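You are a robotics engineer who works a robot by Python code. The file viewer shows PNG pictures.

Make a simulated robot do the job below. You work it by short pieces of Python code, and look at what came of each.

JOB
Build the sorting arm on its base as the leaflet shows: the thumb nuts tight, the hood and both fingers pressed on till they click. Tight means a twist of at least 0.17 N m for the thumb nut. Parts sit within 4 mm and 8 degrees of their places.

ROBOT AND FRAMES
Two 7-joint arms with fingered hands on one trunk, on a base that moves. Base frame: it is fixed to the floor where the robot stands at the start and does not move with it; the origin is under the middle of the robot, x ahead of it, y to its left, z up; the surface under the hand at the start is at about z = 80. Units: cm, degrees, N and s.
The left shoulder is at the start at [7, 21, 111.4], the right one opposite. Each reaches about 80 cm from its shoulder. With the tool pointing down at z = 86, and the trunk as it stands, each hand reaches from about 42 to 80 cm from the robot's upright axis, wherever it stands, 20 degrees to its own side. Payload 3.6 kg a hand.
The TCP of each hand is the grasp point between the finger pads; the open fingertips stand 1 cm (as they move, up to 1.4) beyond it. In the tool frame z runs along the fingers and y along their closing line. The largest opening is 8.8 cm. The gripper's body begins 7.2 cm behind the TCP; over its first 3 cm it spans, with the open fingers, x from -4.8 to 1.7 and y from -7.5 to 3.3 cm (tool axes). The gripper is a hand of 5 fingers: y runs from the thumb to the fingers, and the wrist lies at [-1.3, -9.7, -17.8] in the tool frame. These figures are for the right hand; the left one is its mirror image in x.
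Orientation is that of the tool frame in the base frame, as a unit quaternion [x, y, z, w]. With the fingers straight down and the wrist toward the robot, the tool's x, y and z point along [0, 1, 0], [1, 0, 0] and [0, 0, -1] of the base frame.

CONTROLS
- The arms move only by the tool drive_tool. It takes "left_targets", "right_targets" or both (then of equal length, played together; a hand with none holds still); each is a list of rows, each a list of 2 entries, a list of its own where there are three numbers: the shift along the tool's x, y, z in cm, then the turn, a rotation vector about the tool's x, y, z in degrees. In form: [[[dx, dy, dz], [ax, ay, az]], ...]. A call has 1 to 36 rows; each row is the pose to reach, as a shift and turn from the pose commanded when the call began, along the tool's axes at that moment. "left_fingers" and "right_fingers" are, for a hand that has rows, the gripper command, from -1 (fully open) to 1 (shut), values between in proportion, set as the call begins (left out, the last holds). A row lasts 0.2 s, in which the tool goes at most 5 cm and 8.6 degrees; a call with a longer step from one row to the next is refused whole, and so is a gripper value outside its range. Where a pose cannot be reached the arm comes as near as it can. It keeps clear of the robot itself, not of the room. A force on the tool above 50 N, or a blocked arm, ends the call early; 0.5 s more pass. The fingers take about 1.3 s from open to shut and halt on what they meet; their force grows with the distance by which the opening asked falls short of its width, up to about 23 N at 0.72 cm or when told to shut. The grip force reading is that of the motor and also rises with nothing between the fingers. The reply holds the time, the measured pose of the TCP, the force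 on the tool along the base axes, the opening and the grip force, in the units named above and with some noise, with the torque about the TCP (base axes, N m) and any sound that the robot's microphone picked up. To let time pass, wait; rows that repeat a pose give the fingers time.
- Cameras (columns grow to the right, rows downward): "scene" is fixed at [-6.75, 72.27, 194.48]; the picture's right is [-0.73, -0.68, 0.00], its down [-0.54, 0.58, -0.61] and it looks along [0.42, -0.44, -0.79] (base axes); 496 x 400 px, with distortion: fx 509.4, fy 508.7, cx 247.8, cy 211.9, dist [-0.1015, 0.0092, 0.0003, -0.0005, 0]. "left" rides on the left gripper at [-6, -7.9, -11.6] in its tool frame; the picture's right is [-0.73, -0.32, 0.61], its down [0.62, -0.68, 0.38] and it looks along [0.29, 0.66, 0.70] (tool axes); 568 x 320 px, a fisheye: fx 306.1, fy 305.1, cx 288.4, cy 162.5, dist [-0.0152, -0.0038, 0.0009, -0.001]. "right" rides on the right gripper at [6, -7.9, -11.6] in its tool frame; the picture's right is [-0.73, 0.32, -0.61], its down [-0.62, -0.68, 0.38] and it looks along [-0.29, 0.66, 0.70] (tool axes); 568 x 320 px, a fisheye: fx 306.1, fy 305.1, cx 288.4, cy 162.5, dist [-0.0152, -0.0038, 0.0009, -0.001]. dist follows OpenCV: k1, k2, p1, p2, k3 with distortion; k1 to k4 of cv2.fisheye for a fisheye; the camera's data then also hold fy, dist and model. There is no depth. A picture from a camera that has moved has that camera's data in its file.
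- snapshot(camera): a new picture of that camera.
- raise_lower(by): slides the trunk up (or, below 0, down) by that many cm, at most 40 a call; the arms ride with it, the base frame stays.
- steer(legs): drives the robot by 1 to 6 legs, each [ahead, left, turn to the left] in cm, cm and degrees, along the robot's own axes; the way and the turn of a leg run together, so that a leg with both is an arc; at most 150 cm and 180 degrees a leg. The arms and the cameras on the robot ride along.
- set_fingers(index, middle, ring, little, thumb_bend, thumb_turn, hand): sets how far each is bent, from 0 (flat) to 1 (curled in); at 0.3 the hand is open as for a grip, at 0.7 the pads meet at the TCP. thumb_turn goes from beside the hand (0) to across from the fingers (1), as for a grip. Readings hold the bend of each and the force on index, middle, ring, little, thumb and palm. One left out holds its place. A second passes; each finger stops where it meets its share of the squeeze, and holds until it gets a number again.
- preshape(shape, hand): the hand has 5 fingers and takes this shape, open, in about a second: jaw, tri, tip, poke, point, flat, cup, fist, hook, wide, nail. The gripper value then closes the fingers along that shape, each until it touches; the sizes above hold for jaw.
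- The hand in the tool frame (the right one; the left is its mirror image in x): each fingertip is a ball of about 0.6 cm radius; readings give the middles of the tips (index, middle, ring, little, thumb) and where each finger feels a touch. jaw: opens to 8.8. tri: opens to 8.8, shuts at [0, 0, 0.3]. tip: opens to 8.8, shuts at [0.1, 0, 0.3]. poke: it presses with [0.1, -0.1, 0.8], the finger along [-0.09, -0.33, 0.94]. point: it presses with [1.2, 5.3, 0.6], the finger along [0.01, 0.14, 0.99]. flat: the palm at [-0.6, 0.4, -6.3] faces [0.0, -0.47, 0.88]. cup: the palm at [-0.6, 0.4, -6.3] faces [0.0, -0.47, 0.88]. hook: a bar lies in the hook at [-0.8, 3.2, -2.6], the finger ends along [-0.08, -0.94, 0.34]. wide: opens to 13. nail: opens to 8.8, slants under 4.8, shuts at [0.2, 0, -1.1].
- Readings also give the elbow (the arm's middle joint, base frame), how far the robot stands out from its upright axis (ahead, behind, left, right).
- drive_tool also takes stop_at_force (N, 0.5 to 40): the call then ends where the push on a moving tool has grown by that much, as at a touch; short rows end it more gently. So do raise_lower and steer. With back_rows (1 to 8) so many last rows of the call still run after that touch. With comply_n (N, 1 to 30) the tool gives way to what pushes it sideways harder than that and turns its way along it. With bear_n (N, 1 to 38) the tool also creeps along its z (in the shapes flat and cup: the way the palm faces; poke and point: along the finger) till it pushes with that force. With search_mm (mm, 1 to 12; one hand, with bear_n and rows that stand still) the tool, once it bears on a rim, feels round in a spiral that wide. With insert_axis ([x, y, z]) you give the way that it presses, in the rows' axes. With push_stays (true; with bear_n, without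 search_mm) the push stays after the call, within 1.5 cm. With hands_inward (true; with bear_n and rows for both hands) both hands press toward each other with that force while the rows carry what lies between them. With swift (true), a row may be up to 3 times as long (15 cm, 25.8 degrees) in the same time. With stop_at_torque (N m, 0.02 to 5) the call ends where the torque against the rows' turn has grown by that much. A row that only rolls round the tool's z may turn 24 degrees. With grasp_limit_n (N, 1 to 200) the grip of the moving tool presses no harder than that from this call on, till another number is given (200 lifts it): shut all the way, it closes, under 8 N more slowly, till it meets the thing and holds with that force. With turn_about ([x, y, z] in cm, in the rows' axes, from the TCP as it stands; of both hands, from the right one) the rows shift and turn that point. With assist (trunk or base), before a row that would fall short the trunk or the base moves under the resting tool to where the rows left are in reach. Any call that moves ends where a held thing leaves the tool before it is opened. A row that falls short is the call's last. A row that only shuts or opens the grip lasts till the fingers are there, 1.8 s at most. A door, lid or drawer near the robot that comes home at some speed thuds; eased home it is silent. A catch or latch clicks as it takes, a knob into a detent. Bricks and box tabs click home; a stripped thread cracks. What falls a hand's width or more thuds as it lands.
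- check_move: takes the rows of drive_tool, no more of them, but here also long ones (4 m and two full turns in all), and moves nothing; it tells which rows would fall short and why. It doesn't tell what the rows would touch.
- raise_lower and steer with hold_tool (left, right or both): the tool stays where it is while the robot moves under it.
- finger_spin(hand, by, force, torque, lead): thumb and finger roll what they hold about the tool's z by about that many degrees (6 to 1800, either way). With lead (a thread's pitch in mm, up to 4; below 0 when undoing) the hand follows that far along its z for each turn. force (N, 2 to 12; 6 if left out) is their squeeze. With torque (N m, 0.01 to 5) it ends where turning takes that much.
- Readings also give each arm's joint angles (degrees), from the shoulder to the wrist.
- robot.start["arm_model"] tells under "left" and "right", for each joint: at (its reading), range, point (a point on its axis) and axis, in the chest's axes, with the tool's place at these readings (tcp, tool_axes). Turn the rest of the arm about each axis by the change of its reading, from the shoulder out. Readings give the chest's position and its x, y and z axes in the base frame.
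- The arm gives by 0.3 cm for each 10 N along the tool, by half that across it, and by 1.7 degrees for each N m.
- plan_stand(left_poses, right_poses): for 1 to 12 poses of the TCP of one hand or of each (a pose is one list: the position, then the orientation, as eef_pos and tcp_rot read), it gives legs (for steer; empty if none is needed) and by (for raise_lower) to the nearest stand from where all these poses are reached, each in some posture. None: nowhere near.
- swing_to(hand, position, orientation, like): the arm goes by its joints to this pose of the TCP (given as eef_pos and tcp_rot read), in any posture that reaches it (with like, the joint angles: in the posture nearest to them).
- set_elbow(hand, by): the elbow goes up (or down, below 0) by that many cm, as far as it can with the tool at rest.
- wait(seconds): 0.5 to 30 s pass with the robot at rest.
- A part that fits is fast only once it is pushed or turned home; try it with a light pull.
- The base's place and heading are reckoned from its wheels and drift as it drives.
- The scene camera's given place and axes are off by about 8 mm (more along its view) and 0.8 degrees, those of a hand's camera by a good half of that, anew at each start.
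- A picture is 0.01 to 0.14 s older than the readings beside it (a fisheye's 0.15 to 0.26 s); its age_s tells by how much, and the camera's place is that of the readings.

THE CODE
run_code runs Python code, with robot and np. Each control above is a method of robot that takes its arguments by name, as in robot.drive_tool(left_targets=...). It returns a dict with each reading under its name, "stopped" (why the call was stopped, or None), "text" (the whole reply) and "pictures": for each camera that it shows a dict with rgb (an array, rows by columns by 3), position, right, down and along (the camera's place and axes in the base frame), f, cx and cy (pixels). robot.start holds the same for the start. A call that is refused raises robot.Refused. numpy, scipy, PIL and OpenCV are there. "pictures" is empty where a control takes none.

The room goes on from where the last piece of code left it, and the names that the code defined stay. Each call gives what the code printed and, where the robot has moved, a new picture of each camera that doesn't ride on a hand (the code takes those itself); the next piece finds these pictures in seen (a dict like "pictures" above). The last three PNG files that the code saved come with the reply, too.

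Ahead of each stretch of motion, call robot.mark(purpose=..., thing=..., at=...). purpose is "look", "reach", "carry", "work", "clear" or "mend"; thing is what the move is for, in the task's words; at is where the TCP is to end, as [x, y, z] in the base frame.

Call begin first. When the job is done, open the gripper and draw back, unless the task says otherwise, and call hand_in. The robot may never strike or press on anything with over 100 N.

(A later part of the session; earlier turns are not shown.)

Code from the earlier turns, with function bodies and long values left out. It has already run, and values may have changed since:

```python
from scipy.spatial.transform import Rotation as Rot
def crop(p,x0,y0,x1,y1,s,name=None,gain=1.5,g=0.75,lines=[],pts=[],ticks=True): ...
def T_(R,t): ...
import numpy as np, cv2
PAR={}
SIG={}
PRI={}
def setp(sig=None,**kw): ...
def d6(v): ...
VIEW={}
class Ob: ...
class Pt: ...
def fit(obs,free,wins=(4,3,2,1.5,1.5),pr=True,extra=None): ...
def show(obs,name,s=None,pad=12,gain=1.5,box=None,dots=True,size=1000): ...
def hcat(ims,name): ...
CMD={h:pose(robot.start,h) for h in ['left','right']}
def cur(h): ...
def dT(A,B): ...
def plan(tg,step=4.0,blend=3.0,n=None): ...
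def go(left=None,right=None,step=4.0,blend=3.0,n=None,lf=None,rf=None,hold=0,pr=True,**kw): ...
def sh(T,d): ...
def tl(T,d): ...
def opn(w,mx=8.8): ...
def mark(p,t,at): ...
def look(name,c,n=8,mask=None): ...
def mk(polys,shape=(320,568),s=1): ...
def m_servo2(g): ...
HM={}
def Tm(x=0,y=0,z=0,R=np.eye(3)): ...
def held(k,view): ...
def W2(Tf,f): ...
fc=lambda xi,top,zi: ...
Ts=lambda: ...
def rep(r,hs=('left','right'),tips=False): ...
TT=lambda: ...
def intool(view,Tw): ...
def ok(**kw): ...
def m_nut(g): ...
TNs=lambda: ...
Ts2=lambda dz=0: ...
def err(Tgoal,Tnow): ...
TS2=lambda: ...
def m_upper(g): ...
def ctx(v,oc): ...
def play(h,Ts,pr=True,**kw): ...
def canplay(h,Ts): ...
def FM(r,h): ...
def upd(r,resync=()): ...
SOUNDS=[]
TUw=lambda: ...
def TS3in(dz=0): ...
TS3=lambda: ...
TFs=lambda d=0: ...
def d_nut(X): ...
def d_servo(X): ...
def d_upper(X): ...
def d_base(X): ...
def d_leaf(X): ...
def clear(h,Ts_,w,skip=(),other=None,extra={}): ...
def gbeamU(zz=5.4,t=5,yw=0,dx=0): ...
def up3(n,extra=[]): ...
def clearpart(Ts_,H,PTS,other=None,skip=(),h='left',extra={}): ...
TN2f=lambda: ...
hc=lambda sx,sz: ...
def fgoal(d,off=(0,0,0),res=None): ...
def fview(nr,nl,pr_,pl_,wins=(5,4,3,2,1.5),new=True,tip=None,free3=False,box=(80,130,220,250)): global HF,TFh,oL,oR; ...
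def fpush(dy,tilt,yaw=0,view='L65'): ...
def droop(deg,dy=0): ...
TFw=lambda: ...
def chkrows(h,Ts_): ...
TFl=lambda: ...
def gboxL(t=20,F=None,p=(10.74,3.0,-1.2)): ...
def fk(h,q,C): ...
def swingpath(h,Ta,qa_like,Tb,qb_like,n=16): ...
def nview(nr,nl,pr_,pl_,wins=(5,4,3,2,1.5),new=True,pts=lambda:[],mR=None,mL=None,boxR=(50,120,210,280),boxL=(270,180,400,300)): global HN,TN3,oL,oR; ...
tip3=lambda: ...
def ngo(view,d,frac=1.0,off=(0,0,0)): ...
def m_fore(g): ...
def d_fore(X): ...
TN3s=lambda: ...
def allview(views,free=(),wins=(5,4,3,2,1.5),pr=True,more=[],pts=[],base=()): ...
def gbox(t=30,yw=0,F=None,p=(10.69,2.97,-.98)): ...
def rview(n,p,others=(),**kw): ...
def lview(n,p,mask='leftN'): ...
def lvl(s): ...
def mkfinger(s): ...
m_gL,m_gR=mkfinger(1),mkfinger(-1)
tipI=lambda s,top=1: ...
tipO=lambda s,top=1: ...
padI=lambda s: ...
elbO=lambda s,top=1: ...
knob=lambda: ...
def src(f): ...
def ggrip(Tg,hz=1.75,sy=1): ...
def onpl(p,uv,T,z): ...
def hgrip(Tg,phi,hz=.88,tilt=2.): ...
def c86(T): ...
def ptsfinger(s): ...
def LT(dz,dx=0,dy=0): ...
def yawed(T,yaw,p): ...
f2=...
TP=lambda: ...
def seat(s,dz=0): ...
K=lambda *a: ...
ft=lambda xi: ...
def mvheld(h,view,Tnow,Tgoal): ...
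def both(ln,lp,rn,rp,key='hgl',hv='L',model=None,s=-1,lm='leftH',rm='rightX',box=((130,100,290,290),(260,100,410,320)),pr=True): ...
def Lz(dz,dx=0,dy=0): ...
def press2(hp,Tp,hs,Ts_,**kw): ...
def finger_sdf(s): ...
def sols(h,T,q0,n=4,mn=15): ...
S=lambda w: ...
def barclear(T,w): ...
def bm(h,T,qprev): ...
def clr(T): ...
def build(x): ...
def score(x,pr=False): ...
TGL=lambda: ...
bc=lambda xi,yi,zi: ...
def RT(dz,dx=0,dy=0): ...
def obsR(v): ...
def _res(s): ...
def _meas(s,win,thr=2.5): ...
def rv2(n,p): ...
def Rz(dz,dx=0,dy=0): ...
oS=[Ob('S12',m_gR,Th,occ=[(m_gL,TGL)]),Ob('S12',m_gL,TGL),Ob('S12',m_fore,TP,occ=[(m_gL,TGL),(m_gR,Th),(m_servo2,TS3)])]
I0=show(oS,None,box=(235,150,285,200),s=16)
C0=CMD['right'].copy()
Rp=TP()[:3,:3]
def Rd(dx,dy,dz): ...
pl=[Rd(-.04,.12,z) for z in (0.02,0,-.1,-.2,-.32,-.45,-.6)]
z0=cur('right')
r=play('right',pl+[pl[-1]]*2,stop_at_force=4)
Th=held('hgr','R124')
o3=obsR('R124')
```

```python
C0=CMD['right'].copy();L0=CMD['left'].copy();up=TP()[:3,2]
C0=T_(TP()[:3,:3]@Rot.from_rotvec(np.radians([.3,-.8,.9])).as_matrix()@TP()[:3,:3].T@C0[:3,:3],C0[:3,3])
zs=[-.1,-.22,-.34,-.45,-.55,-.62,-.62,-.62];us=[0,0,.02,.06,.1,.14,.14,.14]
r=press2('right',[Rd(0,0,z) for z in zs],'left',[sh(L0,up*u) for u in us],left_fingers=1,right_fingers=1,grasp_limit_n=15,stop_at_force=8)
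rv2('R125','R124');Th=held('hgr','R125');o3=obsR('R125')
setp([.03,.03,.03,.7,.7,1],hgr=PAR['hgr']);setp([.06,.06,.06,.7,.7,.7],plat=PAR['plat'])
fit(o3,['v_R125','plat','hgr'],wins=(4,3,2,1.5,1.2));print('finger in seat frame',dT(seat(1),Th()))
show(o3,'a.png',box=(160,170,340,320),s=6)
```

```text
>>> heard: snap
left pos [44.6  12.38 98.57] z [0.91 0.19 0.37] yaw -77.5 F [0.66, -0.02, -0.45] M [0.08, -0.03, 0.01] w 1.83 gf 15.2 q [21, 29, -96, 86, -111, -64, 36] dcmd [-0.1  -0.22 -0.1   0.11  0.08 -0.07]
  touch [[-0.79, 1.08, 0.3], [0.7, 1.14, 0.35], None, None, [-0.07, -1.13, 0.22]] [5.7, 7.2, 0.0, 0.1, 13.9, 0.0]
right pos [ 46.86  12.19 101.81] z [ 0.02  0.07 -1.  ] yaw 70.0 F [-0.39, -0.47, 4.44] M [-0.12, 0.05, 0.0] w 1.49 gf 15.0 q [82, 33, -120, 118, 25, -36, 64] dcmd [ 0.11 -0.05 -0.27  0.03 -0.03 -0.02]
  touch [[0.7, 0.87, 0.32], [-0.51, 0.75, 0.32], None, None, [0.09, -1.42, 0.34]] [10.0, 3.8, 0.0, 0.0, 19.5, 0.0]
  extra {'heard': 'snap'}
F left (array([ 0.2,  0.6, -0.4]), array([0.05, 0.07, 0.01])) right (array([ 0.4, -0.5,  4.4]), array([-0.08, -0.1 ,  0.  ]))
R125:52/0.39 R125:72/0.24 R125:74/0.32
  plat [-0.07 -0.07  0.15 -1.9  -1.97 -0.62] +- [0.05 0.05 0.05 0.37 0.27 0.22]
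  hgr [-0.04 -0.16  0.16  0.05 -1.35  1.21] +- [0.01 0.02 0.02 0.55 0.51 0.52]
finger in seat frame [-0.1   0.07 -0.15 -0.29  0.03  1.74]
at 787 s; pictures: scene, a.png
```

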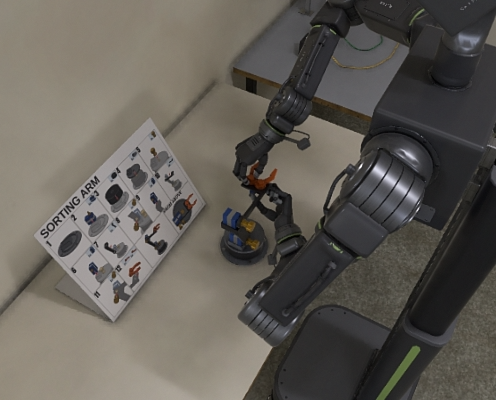

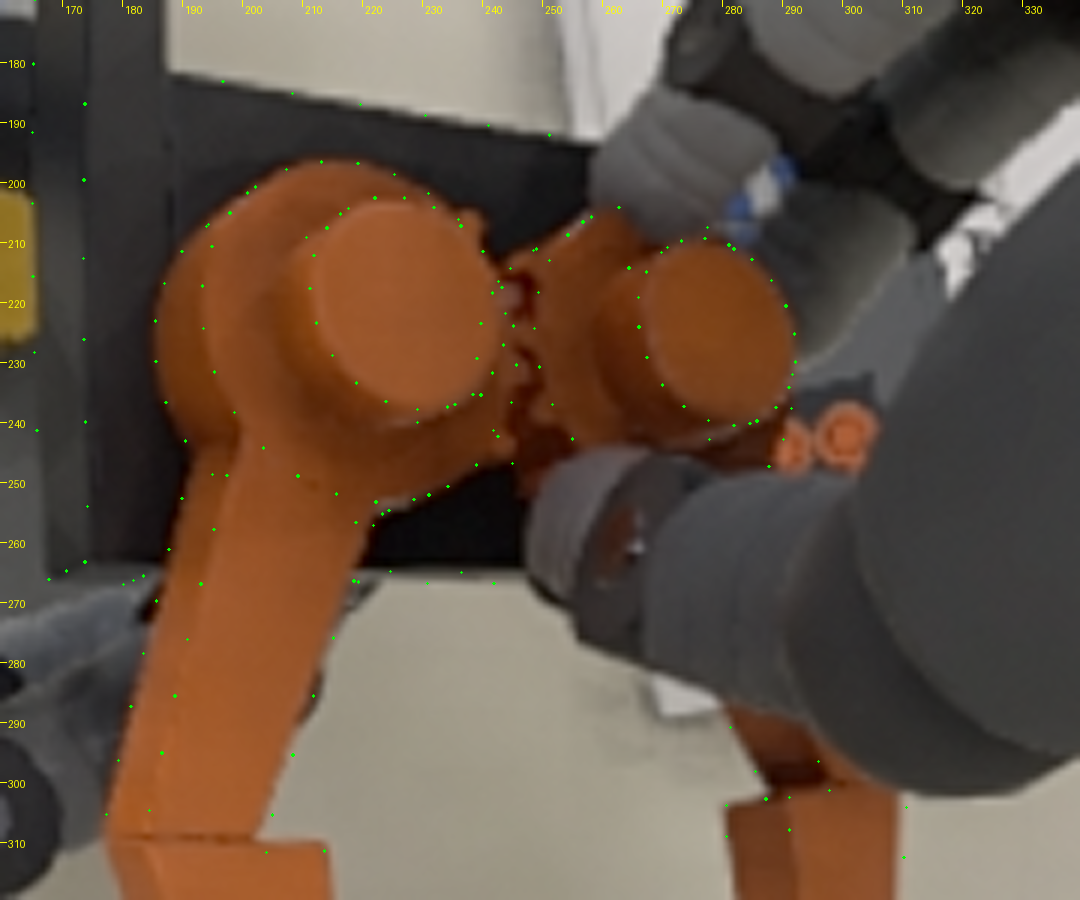

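```python
zs=[-.48,-.32,-.18,-.12,-.12,-.12,-.12];us=[.1,.04,0,-.02,-.02,-.02,-.02]
r=press2('right',[Rd(0,0,z) for z in zs],'left',[sh(L0,up*u) for u in us],grasp_limit_n=15)
rv2('R126','R125');Th=held('hgr','R126');o3=obsR('R126')
setp([.03,.03,.03,.7,.7,1],hgr=PAR['hgr']);setp([.1,.1,.1,.7,.7,.7],plat=PAR['plat'])
fit(o3,['v_R126','plat','hgr'],wins=(4,3,2,1.5,1.2));print('finger in seat frame',dT(seat(1),Th()))
show(o3,'a.png',box=(130,20,340,320),s=4)
```

```text
left pos [44.69 12.29 98.61] z [0.91 0.19 0.37] yaw -77.5 F [0.18, -0.27, 2.24] M [-0.01, 0.0, 0.0] w 1.79 gf 15.1 q [21, 29, -96, 85, -111, -64, 36] dcmd [ 0.07 -0.12  0.04  0.1   0.15 -0.08]
  touch [[-0.62, 1.15, 0.39], [0.7, 1.05, 0.31], None, None, [-0.02, -1.21, 0.14]] [6.0, 7.9, 0.0, 0.0, 13.3, 0.0]
right pos [ 46.96  12.18 102.03] z [ 0.02  0.07 -1.  ] yaw 70.0 F [-0.43, -0.45, -2.57] M [-0.03, 0.0, 0.0] w 1.47 gf 14.9 q [82, 33, -120, 118, 25, -36, 63] dcmd [-0.   -0.03  0.01 -0.1  -0.12 -0.02]
  touch [[0.78, 0.94, 0.28], [-0.49, 0.8, 0.33], None, None, [0.11, -1.33, 0.36]] [9.8, 3.2, 0.0, 0.0, 12.9, 0.0]
F left (array([0.3, 0.1, 2.2]), array([-0.  , -0.01,  0.  ])) right (array([ 0.3, -0.5, -2.6]), array([-0.01, -0.03,  0.  ]))
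R126:52/0.38 R126:73/0.40 R126:74/0.35
  plat [-0.09 -0.04  0.18 -1.03 -2.37 -0.17] +- [0.08 0.08 0.08 0.37 0.27 0.22]
  hgr [-0.05 -0.2   0.13  0.42 -1.63  1.95] +- [0.01 0.02 0.02 0.53 0.49 0.51]
finger in seat frame [-0.08  0.02 -0.02 -0.94  0.31  2.08]
at 789 s; pictures: scene, a.png
```

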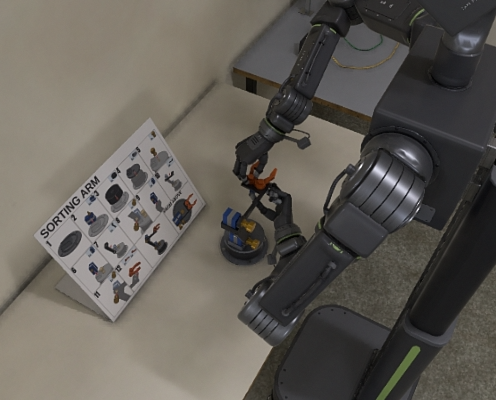

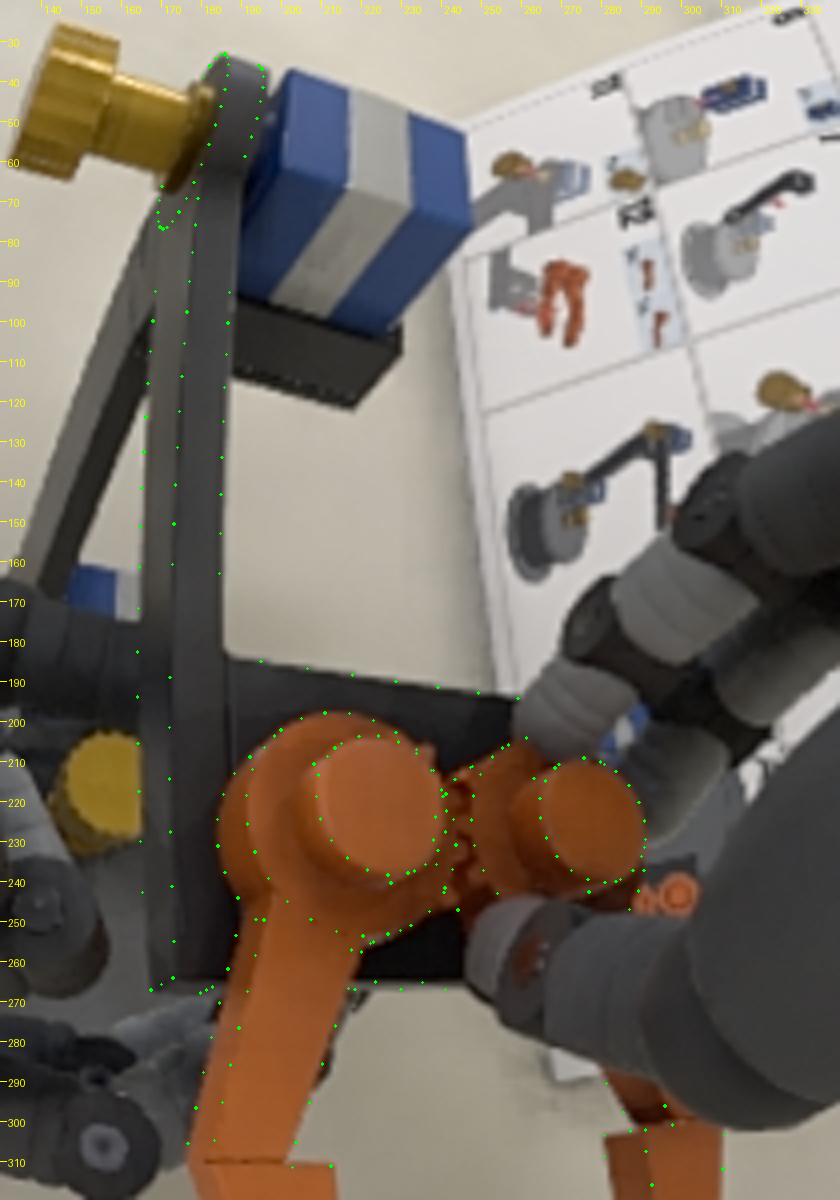

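```python
zs=[-.22,-.3,-.3,-.3,-.3,.1,1.0,2.4,4.0,5.2,5.7,5.7];us=[0]*len(zs)
pl=[Rd(0.15*max(0,z-1),0,z) for z in zs];print(canplay('right',pl))
mark('clear','right finger',pl[-1])
if canplay('right',pl) is True:
    r=press2('right',pl,'left',[sh(L0,up*u) for u in us],right_fingers=opn(2.9),grasp_limit_n=13)
    look('R127','right',n=16,mask=HM['rightO']);PAR['v_R127']=PAR['v_R126'].copy();PRI['v_R127']=PAR['v_R126'].copy();SIG['v_R127']=np.array([.2,.2,.2,.3,.3,.3])
    f2('R127').save('a.png')
```

```text
True
left pos [44.76 12.25 98.41] z [0.91 0.19 0.37] yaw -77.5 F [-0.4, -0.2, 1.1] M [0.03, 0.0, 0.0] w 1.85 gf 13.4 q [21, 28, -96, 84, -112, -65, 36] dcmd [-0.16 -0.06  0.01  0.11  0.08 -0.07]
  touch [[-0.66, 1.04, 0.29], [0.56, 1.1, 0.25], None, None, [-0.01, -1.17, 0.23]] [4.9, 6.9, 0.1, 0.0, 11.7, 0.0]
right pos [ 46.94  11.45 107.77] z [ 0.02  0.07 -1.  ] yaw 70.1 F [0.3, 0.5, 0.7] M [0.0, 0.03, 0.0] w 2.83 gf 0.1 q [92, 36, -120, 125, 34, -37, 62] dcmd [ 0.02 -0.02  0.09 -0.14 -0.34 -0.03]
F left (array([ 0.1, -0.4,  1.1]), array([0.01, 0.03, 0.  ])) right (array([-0.4,  0.4,  0.7]), array([-0.03,  0.01,  0.  ]))
at 792 s; pictures: scene, a.png
```

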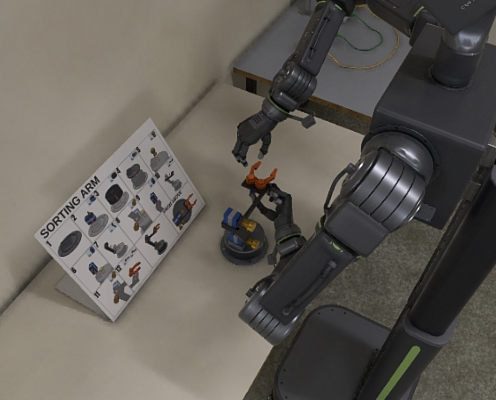

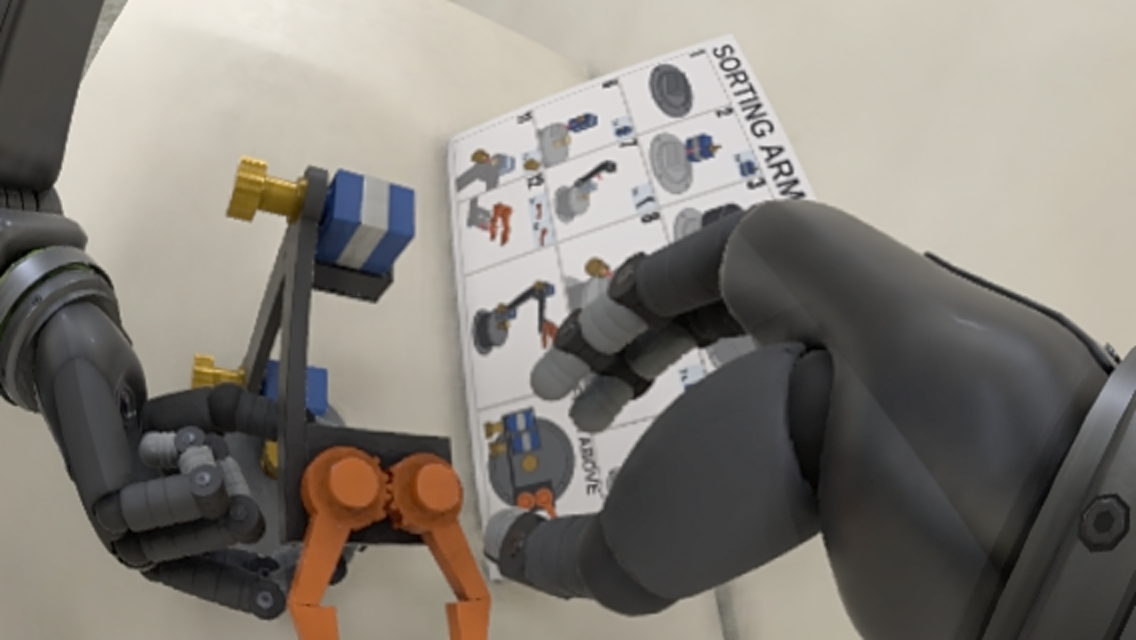

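```python
setp([.05,.05,.15,2,2,4],gRs=np.zeros(6));TGR=lambda:seat(1)@d6(PAR['gRs']);setp([.05,.05,.15,2,2,4],gLs=PAR['gLs']*0);setp([.15,.15,.15,1.5,1.5,1.5],plat=PAR['plat'])
mL=mk([[(0,0),(115,0),(60,200),(130,320),(160,392),(235,382),(280,400),(278,440),(240,440),(265,520),(290,600),(280,640),(0,640)]],s=2)
VIEW['R127']['mask']=HM['rightO']|mL
pts=[Pt('R127',W2(TGL,knob),(177,241.3),1),Pt('R127',W2(TGR,knob),(219,243.3),1),Pt('R127',W2(TP,fc(0,1,1)),(224.5,218.5),1)]
fit(pts,['v_R127','plat'],wins=(3,),pr=False)
oo=[Ob('R127',m_gL,TGL),Ob('R127',m_gR,TGR,occ=[(m_gL,TGL)]),Ob('R127',m_fore,TP,occ=[(m_gR,TGR),(m_gL,TGL),(m_nut,TN3s)])]
fit(oo,['v_R127','plat','gLs','gRs'],wins=(3,2,1.5,1.2))
I1=show(oo,None,box=(130,205,260,320),s=6)
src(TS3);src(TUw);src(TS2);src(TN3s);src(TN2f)
hcat([I1,crop(VIEW['R127'],85,70,215,215,6,gain=1.7)],'a.png')
```

```text
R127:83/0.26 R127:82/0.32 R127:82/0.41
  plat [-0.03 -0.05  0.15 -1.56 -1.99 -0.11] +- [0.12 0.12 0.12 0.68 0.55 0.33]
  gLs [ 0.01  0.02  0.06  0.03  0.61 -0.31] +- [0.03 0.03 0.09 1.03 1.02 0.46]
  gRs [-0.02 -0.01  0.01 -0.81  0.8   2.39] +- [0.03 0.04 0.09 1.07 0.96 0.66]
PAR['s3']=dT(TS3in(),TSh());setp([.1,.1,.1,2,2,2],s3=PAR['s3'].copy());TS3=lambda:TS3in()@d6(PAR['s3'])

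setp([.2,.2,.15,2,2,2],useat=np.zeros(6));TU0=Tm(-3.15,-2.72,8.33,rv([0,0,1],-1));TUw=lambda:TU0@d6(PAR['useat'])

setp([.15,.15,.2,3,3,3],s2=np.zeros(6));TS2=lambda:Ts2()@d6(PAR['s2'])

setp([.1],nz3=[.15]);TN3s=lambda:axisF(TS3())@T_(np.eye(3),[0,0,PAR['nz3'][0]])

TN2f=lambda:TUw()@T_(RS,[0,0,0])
at 792 s; pictures: a.png
```

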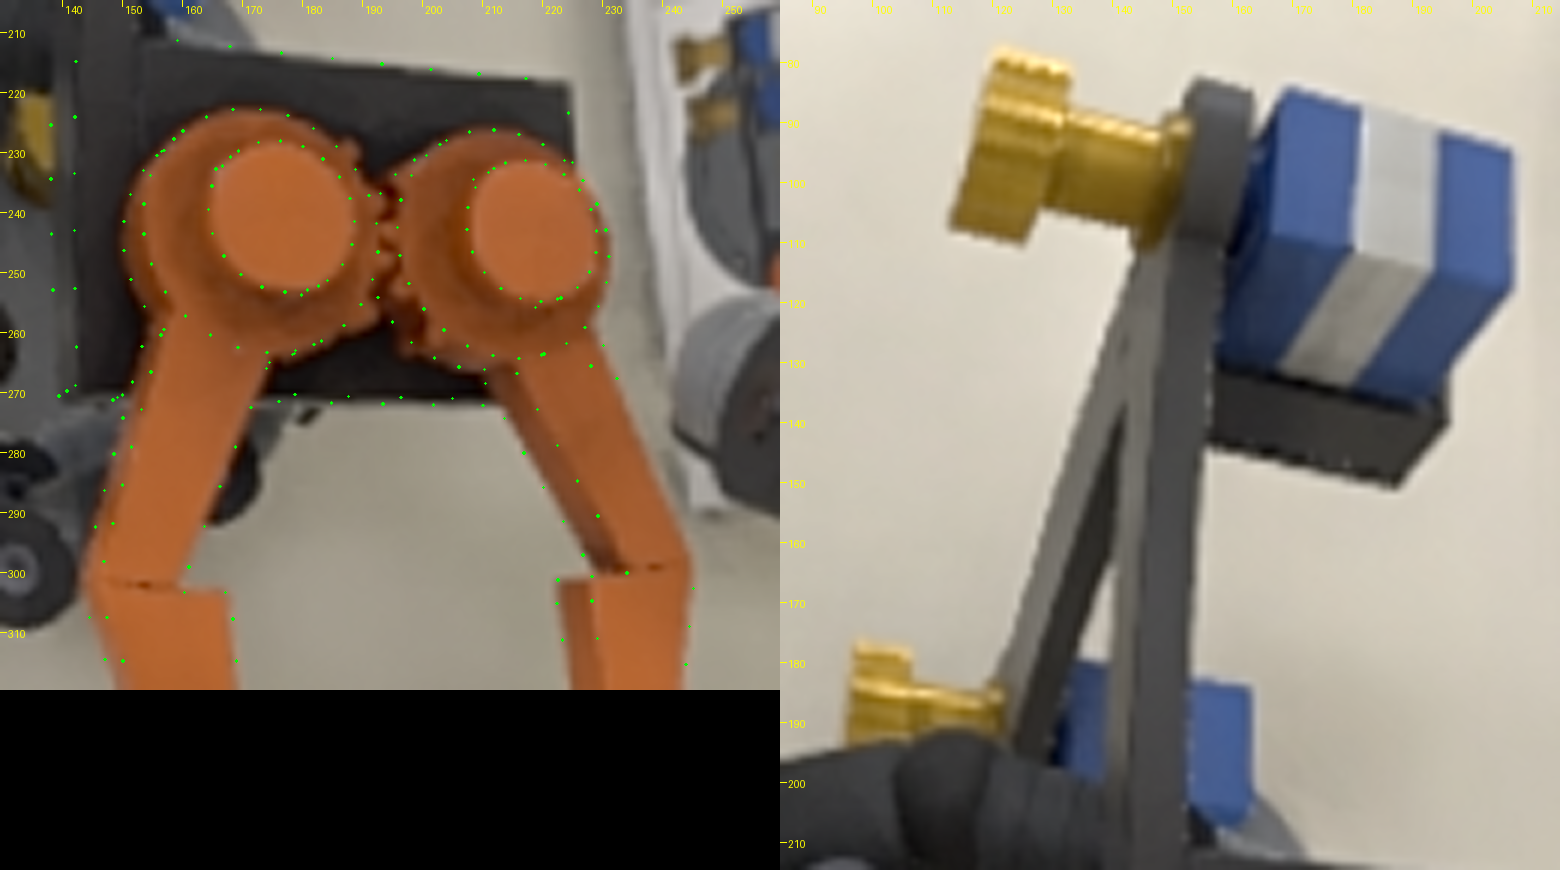

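```python
L0=CMD['left'].copy();Rm=Tm()[:3,:3]
b1=tl(L0,[-.25,0,-1.0]);b2=tl(L0,[-.3,0,-6]);b3=sh(b2,Rm@[-1,-8,1])
CMD['left']=b1;p2=plan({'left':[b2,b3]},3.5,2.0)['left'];CMD['left']=L0
pl=[L0]*4+[tl(L0,[-.15,0,-.3]),b1]+p2[1:]+[b3]
c=canplay('left',pl);print(len(pl),c,clear('left',pl[6:],3.6))
if c is True:
    mark('clear','forearm',b3)
    r=play('left',pl,left_fingers=opn(3.6));rep(r,['right'])
    look('R128','right',n=16,mask=HM['rightO']);PAR['v_R128']=PAR['v_R127'].copy();PRI['v_R128']=PAR['v_R127'].copy();SIG['v_R128']=np.array([.2,.2,.2,.3,.3,.3])
    lview('L105','L101','leftO');look('S13','scene',n=12)
    f2('R128').save('a.png');f2('L105').save('b.png');crop(VIEW['S13'],205,150,305,275,8,'c.png',gain=1.8)
```

```text
12 True {'fore': (2.4, 0, [0.8, 2.4, 0.3])}
left pos [31.21 10.28 97.01] z [0.91 0.19 0.37] yaw -77.5 F [-0.3, 0.0, -0.1] M [0.03, 0.04, -0.02] w 3.55 gf 0.0 q [2, 31, -93, 88, -126, -70, 31] dcmd [ 0.01 -0.12 -0.12  0.11  0.08 -0.07]
right pos [ 46.93  11.46 107.78] z [ 0.02  0.07 -1.  ] yaw 70.1 F [0.9, -0.6, 0.2] M [-0.02, -0.04, 0.0] w 2.83 gf 0.0 q [92, 36, -120, 125, 35, -37, 61] dcmd [ 0.03 -0.02  0.08 -0.14 -0.34 -0.03]
at 796 s; pictures: scene, a.png, b.png, c.png
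```

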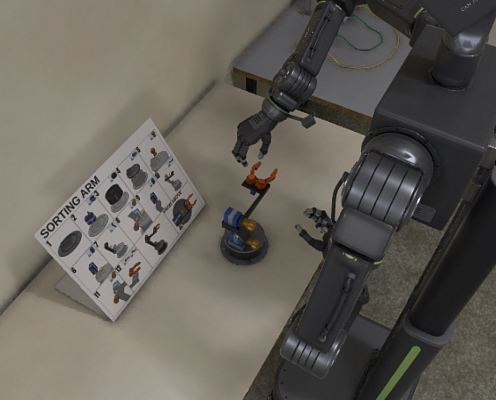

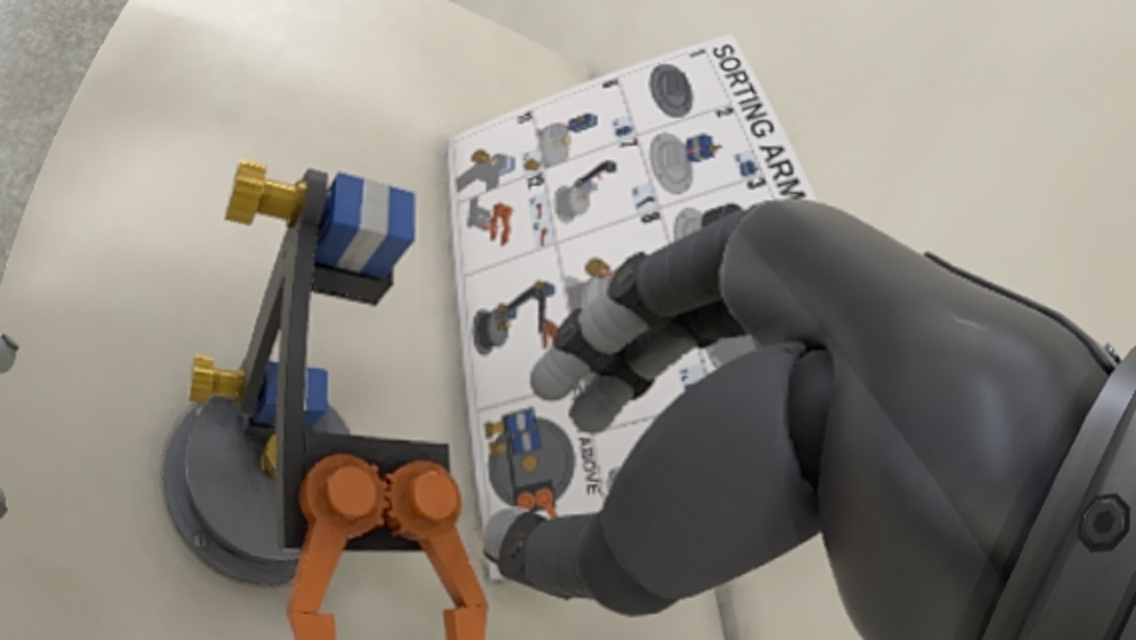

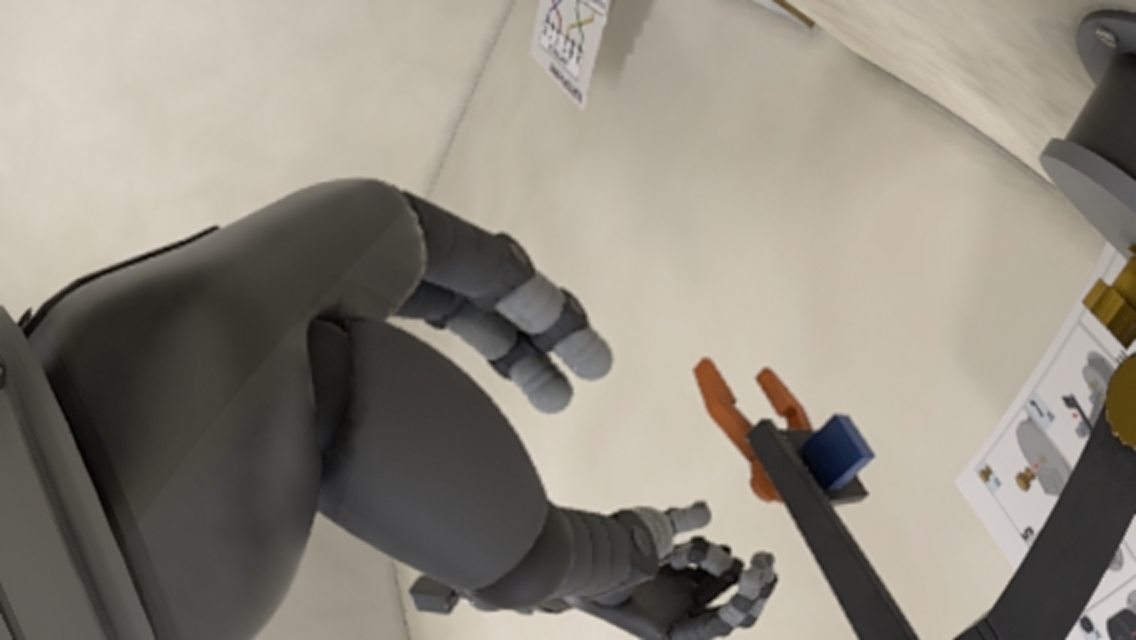

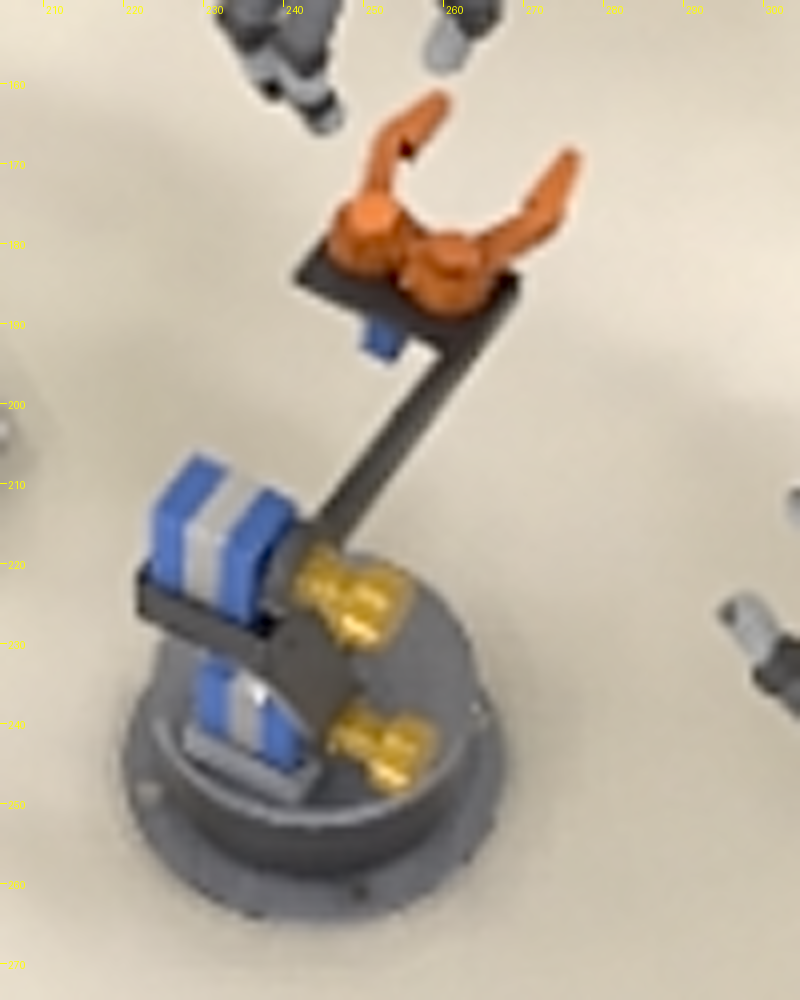

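```python
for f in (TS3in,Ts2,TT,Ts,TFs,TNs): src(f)
print({k:(PAR[k].round(2).tolist()) for k in PAR if not k.startswith('v_') and len(PAR[k])==6})
VIEW['R128']['mask']=HM['rightO'];VIEW['S13']['mask']=None
PAR['v_S13']=PAR['v_S12'].copy();PRI['v_S13']=PAR['v_S12'].copy();SIG['v_S13']=np.array([.6,.6,.6,.3,.3,.3]);SIG['v_L105']=np.array([.3,.3,.3,.4,.4,.4])
parts=[(m_upper,TUw),(m_fore,TP),(m_servo2,TS3),(m_nut,TN3s),(m_nut,TN2f),(m_gL,TGL),(m_gR,TGR)]
O={}
for v in ('R128','L105','S13'):
    O[v]=[Ob(v,m,T,occ=[p for p in parts if p[1] is not T]) for m,T in parts]+ctx(v,parts)
setp([.25,.25,.25,2,2,2],plat=PAR['plat']);setp([.2,.2,.2,2.5,2.5,2.5],s3=PAR['s3']);setp([.2,.2,.2,2,2,2],useat=PAR['useat']);setp([.15,.15,.15,2,2,2],s2=PAR['s2'])
pts=[Pt('R128',W2(TGL,knob),(175.5,245),1),Pt('R128',W2(TGR,knob),(217.5,247.5),1),Pt('R128',W2(TP,fc(0,1,1)),(223.8,222.3),1),Pt('L105',W2(TP,fc(0,1,0)),(433.5,246.5),1),Pt('L105',W2(TP,bc(-1,1,1)),(437,227.5),1)]
fit(pts,['v_L105','plat'],wins=(3,),pr=False)
fr=['v_R128','v_L105','v_S13','plat','s3','useat','s2','gLs','gRs']
fit([o for v in O for o in O[v]],fr,wins=(4,3,2,1.5,1.2))
print('forearm vs nominal',err(Tm(-6.12,-2.8,20.1),TP()));print('forearm on servo 3',dT(TFs(0),TP()))
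hcat([show(O['R128'],None,box=(75,70,255,320),s=4),show(O['S13'],None,box=(210,150,290,275),s=8)],'a.png');show(O['L105'],'b.png',box=(330,0,568,320),s=3)
```

```text
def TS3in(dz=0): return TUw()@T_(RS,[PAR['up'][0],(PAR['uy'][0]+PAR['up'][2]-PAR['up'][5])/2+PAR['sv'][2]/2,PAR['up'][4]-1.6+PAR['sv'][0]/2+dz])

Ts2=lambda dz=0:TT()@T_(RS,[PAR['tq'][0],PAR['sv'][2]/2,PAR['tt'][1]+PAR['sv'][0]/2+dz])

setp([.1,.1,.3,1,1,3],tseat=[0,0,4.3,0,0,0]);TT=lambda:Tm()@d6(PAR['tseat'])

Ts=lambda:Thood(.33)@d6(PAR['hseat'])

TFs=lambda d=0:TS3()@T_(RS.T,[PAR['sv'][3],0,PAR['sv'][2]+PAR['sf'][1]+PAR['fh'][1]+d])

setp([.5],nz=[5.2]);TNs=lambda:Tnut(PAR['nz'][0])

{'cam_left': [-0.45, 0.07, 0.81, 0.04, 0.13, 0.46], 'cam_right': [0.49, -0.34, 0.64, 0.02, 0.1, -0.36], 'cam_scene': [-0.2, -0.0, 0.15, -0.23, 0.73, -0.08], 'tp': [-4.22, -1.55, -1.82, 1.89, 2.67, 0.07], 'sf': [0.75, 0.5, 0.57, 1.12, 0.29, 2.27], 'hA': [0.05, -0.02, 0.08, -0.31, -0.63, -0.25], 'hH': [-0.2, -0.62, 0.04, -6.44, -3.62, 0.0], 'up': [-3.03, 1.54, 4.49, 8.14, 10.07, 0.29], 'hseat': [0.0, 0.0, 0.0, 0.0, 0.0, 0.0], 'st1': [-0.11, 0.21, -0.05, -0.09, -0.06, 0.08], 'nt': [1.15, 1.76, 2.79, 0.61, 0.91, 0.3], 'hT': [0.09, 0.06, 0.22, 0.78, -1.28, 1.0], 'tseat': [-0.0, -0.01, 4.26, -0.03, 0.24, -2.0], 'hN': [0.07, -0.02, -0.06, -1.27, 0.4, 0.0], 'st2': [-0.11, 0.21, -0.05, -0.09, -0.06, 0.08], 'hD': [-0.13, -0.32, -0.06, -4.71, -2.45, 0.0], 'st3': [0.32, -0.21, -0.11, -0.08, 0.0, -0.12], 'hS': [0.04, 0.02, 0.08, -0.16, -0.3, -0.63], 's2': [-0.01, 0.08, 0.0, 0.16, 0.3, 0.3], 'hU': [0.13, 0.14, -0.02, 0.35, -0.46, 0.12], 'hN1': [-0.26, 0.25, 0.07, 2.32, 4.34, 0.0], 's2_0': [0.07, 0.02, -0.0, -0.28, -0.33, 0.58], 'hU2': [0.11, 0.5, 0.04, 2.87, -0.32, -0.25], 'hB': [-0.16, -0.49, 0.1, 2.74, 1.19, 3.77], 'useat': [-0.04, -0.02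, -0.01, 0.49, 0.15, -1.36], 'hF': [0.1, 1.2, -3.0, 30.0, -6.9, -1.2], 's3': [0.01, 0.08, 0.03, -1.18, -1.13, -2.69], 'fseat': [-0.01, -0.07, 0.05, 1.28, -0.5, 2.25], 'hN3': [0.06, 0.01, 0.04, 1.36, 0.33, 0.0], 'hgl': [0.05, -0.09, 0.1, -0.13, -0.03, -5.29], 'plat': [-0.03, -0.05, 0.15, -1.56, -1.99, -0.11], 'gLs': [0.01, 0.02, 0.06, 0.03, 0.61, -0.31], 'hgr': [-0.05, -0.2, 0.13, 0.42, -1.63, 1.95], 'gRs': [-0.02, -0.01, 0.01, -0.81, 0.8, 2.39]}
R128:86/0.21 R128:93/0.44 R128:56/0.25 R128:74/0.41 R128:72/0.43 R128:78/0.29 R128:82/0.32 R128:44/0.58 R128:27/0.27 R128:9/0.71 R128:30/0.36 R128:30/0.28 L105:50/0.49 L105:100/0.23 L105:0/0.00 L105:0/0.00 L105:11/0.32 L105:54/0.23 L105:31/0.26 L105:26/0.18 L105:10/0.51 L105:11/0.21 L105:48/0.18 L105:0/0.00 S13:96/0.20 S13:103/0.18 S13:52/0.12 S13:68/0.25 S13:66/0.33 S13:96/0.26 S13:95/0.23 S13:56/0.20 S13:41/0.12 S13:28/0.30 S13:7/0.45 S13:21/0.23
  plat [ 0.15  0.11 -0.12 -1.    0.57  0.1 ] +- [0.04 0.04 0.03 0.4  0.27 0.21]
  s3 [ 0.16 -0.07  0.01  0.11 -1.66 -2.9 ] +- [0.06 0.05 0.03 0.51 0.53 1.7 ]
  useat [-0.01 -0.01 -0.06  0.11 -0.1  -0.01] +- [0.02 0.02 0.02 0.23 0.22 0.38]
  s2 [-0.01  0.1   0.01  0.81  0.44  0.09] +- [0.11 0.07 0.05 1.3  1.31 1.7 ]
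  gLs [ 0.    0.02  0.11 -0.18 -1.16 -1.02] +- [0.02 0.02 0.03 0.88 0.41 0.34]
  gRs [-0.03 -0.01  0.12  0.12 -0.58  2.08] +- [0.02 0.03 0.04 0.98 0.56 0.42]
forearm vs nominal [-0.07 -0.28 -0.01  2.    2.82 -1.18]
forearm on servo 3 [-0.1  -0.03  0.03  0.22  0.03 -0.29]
at 796 s; pictures: a.png, b.png
```

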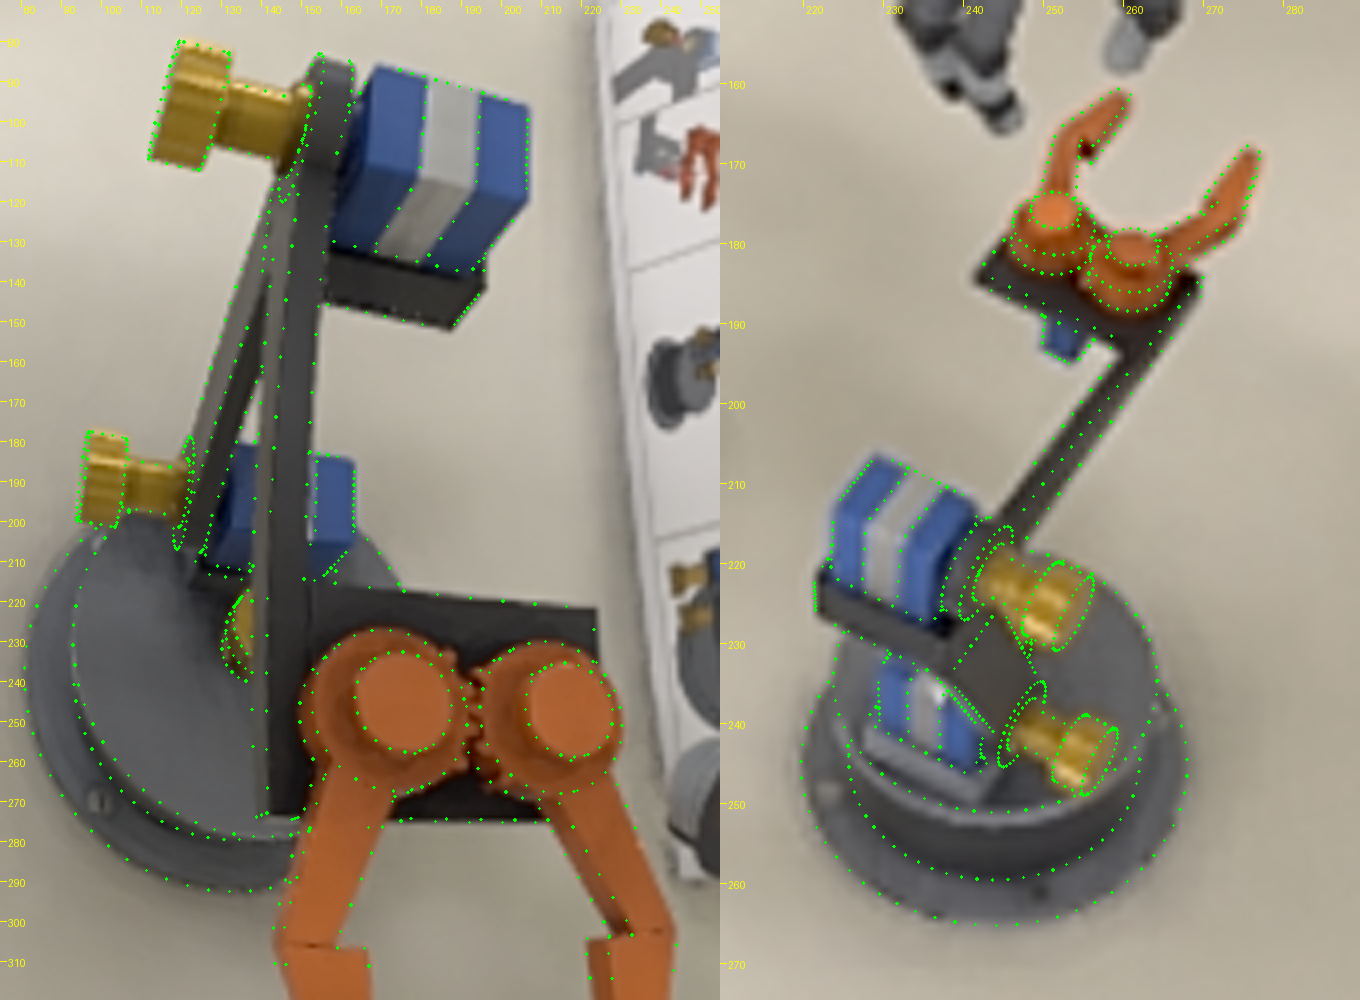

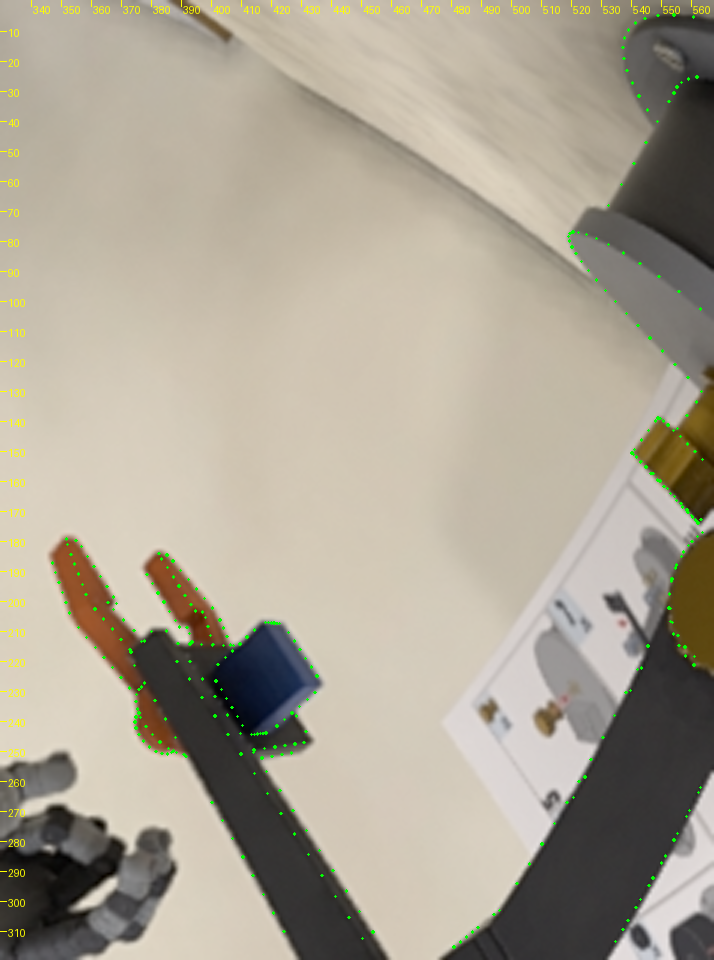

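```python
print([(round(t),s[:40]) for t,s in SOUNDS])
Tr=sh(CMD['right'],Rm@[13,-2,2]);Tl=sh(CMD['left'],Rm@[-2,-3,0])
print(clear('right',plan({'right':[Tr]},3.5,0)['right'],8.8),clear('left',[Tl],8.8))
if ok(left=Tl,right=Tr):
    mark('clear','sorting arm',Tr)
    r=go(left=Tl,right=Tr,n=7,lf=-1,rf=-1,grasp_limit_n=200)
    r=upd(robot.wait(seconds=1.5))
    look('S14','scene',n=12);look('R129','right',n=12,mask=None)
    hcat([crop(VIEW['S13'],205,150,305,275,6,gain=1.8),crop(VIEW['S14'],205,150,305,275,6,gain=1.8)],'a.png');f2('R129').save('b.png')
    print(r['left_gripper_width'],r['right_gripper_width'])
```

```text
[(750, 'heard: snap'), (787, 'heard: snap')]
{} {}
left pos [28.08 11.53 97.  ] z [0.91 0.19 0.37] yaw -77.5 F [-0.6, -1.0, 1.0] M [-0.02, 0.0, 0.0] w 8.68 gf 0.0 q [-2, 34, -90, 88, -130, -72, 32] dcmd [-0.09 -0.06  0.1   0.11  0.08 -0.07]
right pos [ 47.9   -1.72 109.88] z [ 0.02  0.07 -1.  ] yaw 70.1 F [0.2, -0.1, 0.1] M [0.01, -0.04, 0.0] w 8.1 gf 0.0 q [101, 65, -128, 134, 53, -28, 29] dcmd [ 0.09 -0.1  -0.03 -0.25 -0.32 -0.03]
8.68 8.1
at 801 s; pictures: scene, a.png, b.png
```

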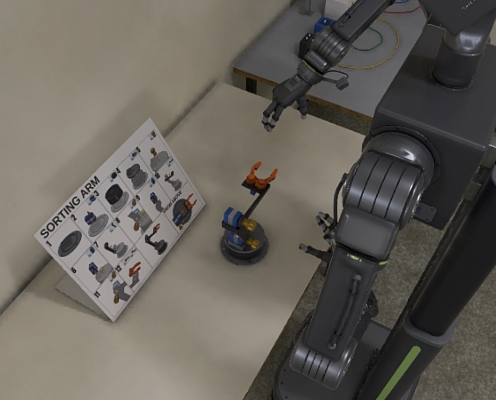

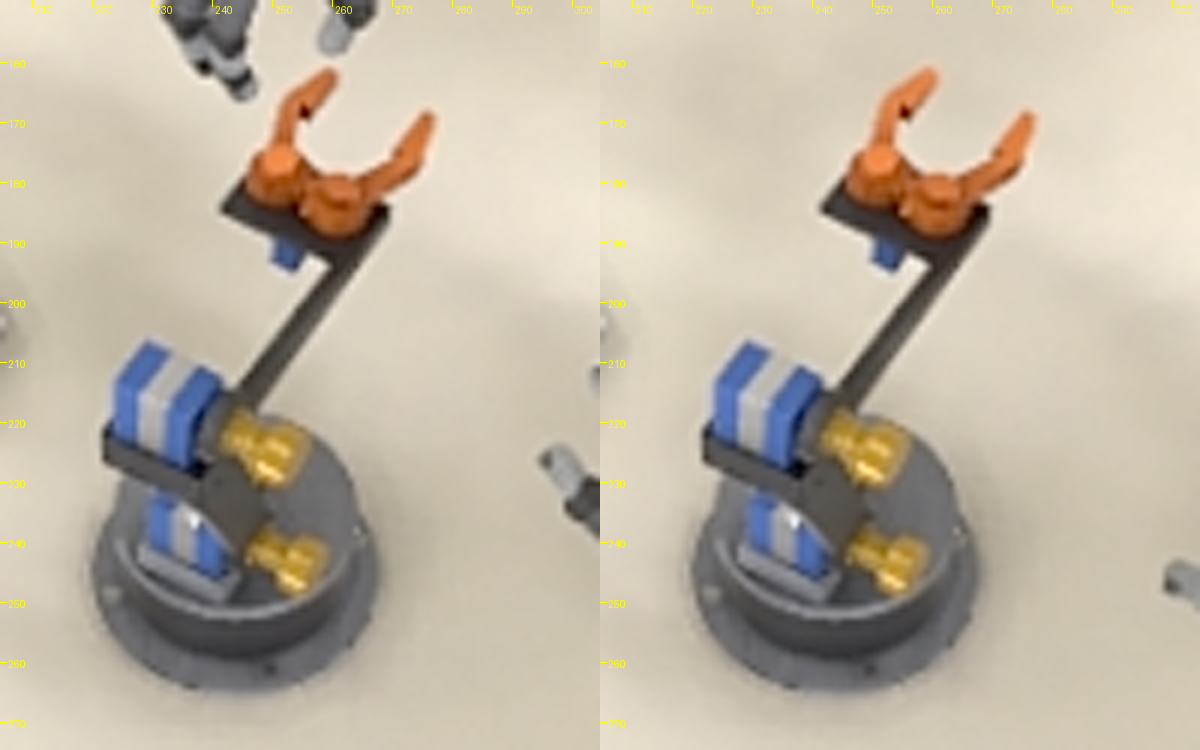

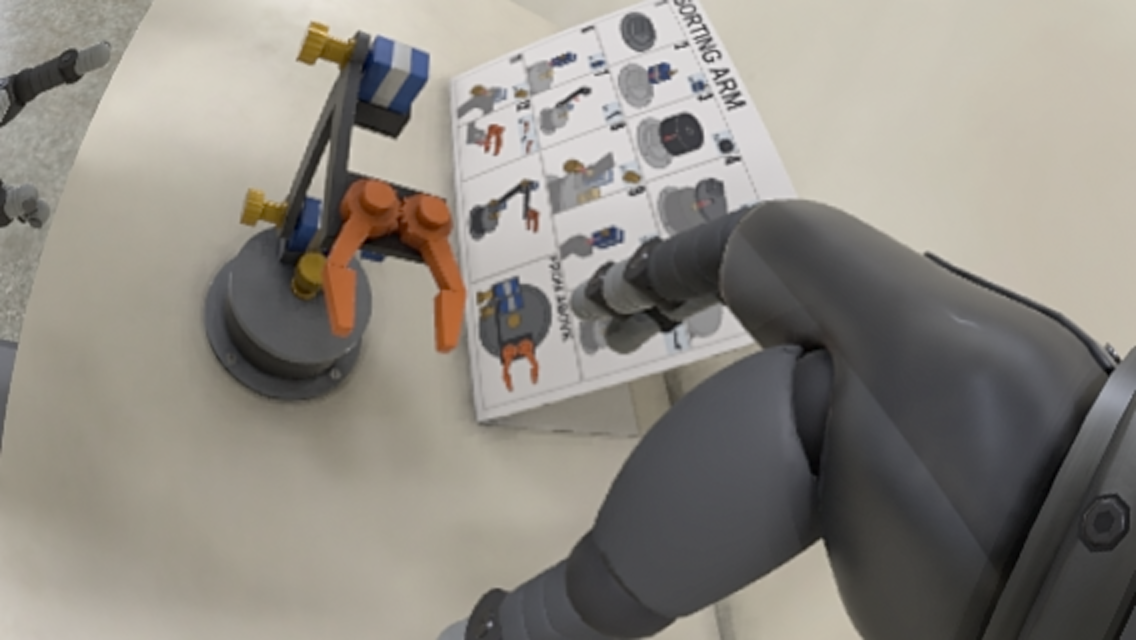

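Request:
hand_in()

```text
Handed in.
```

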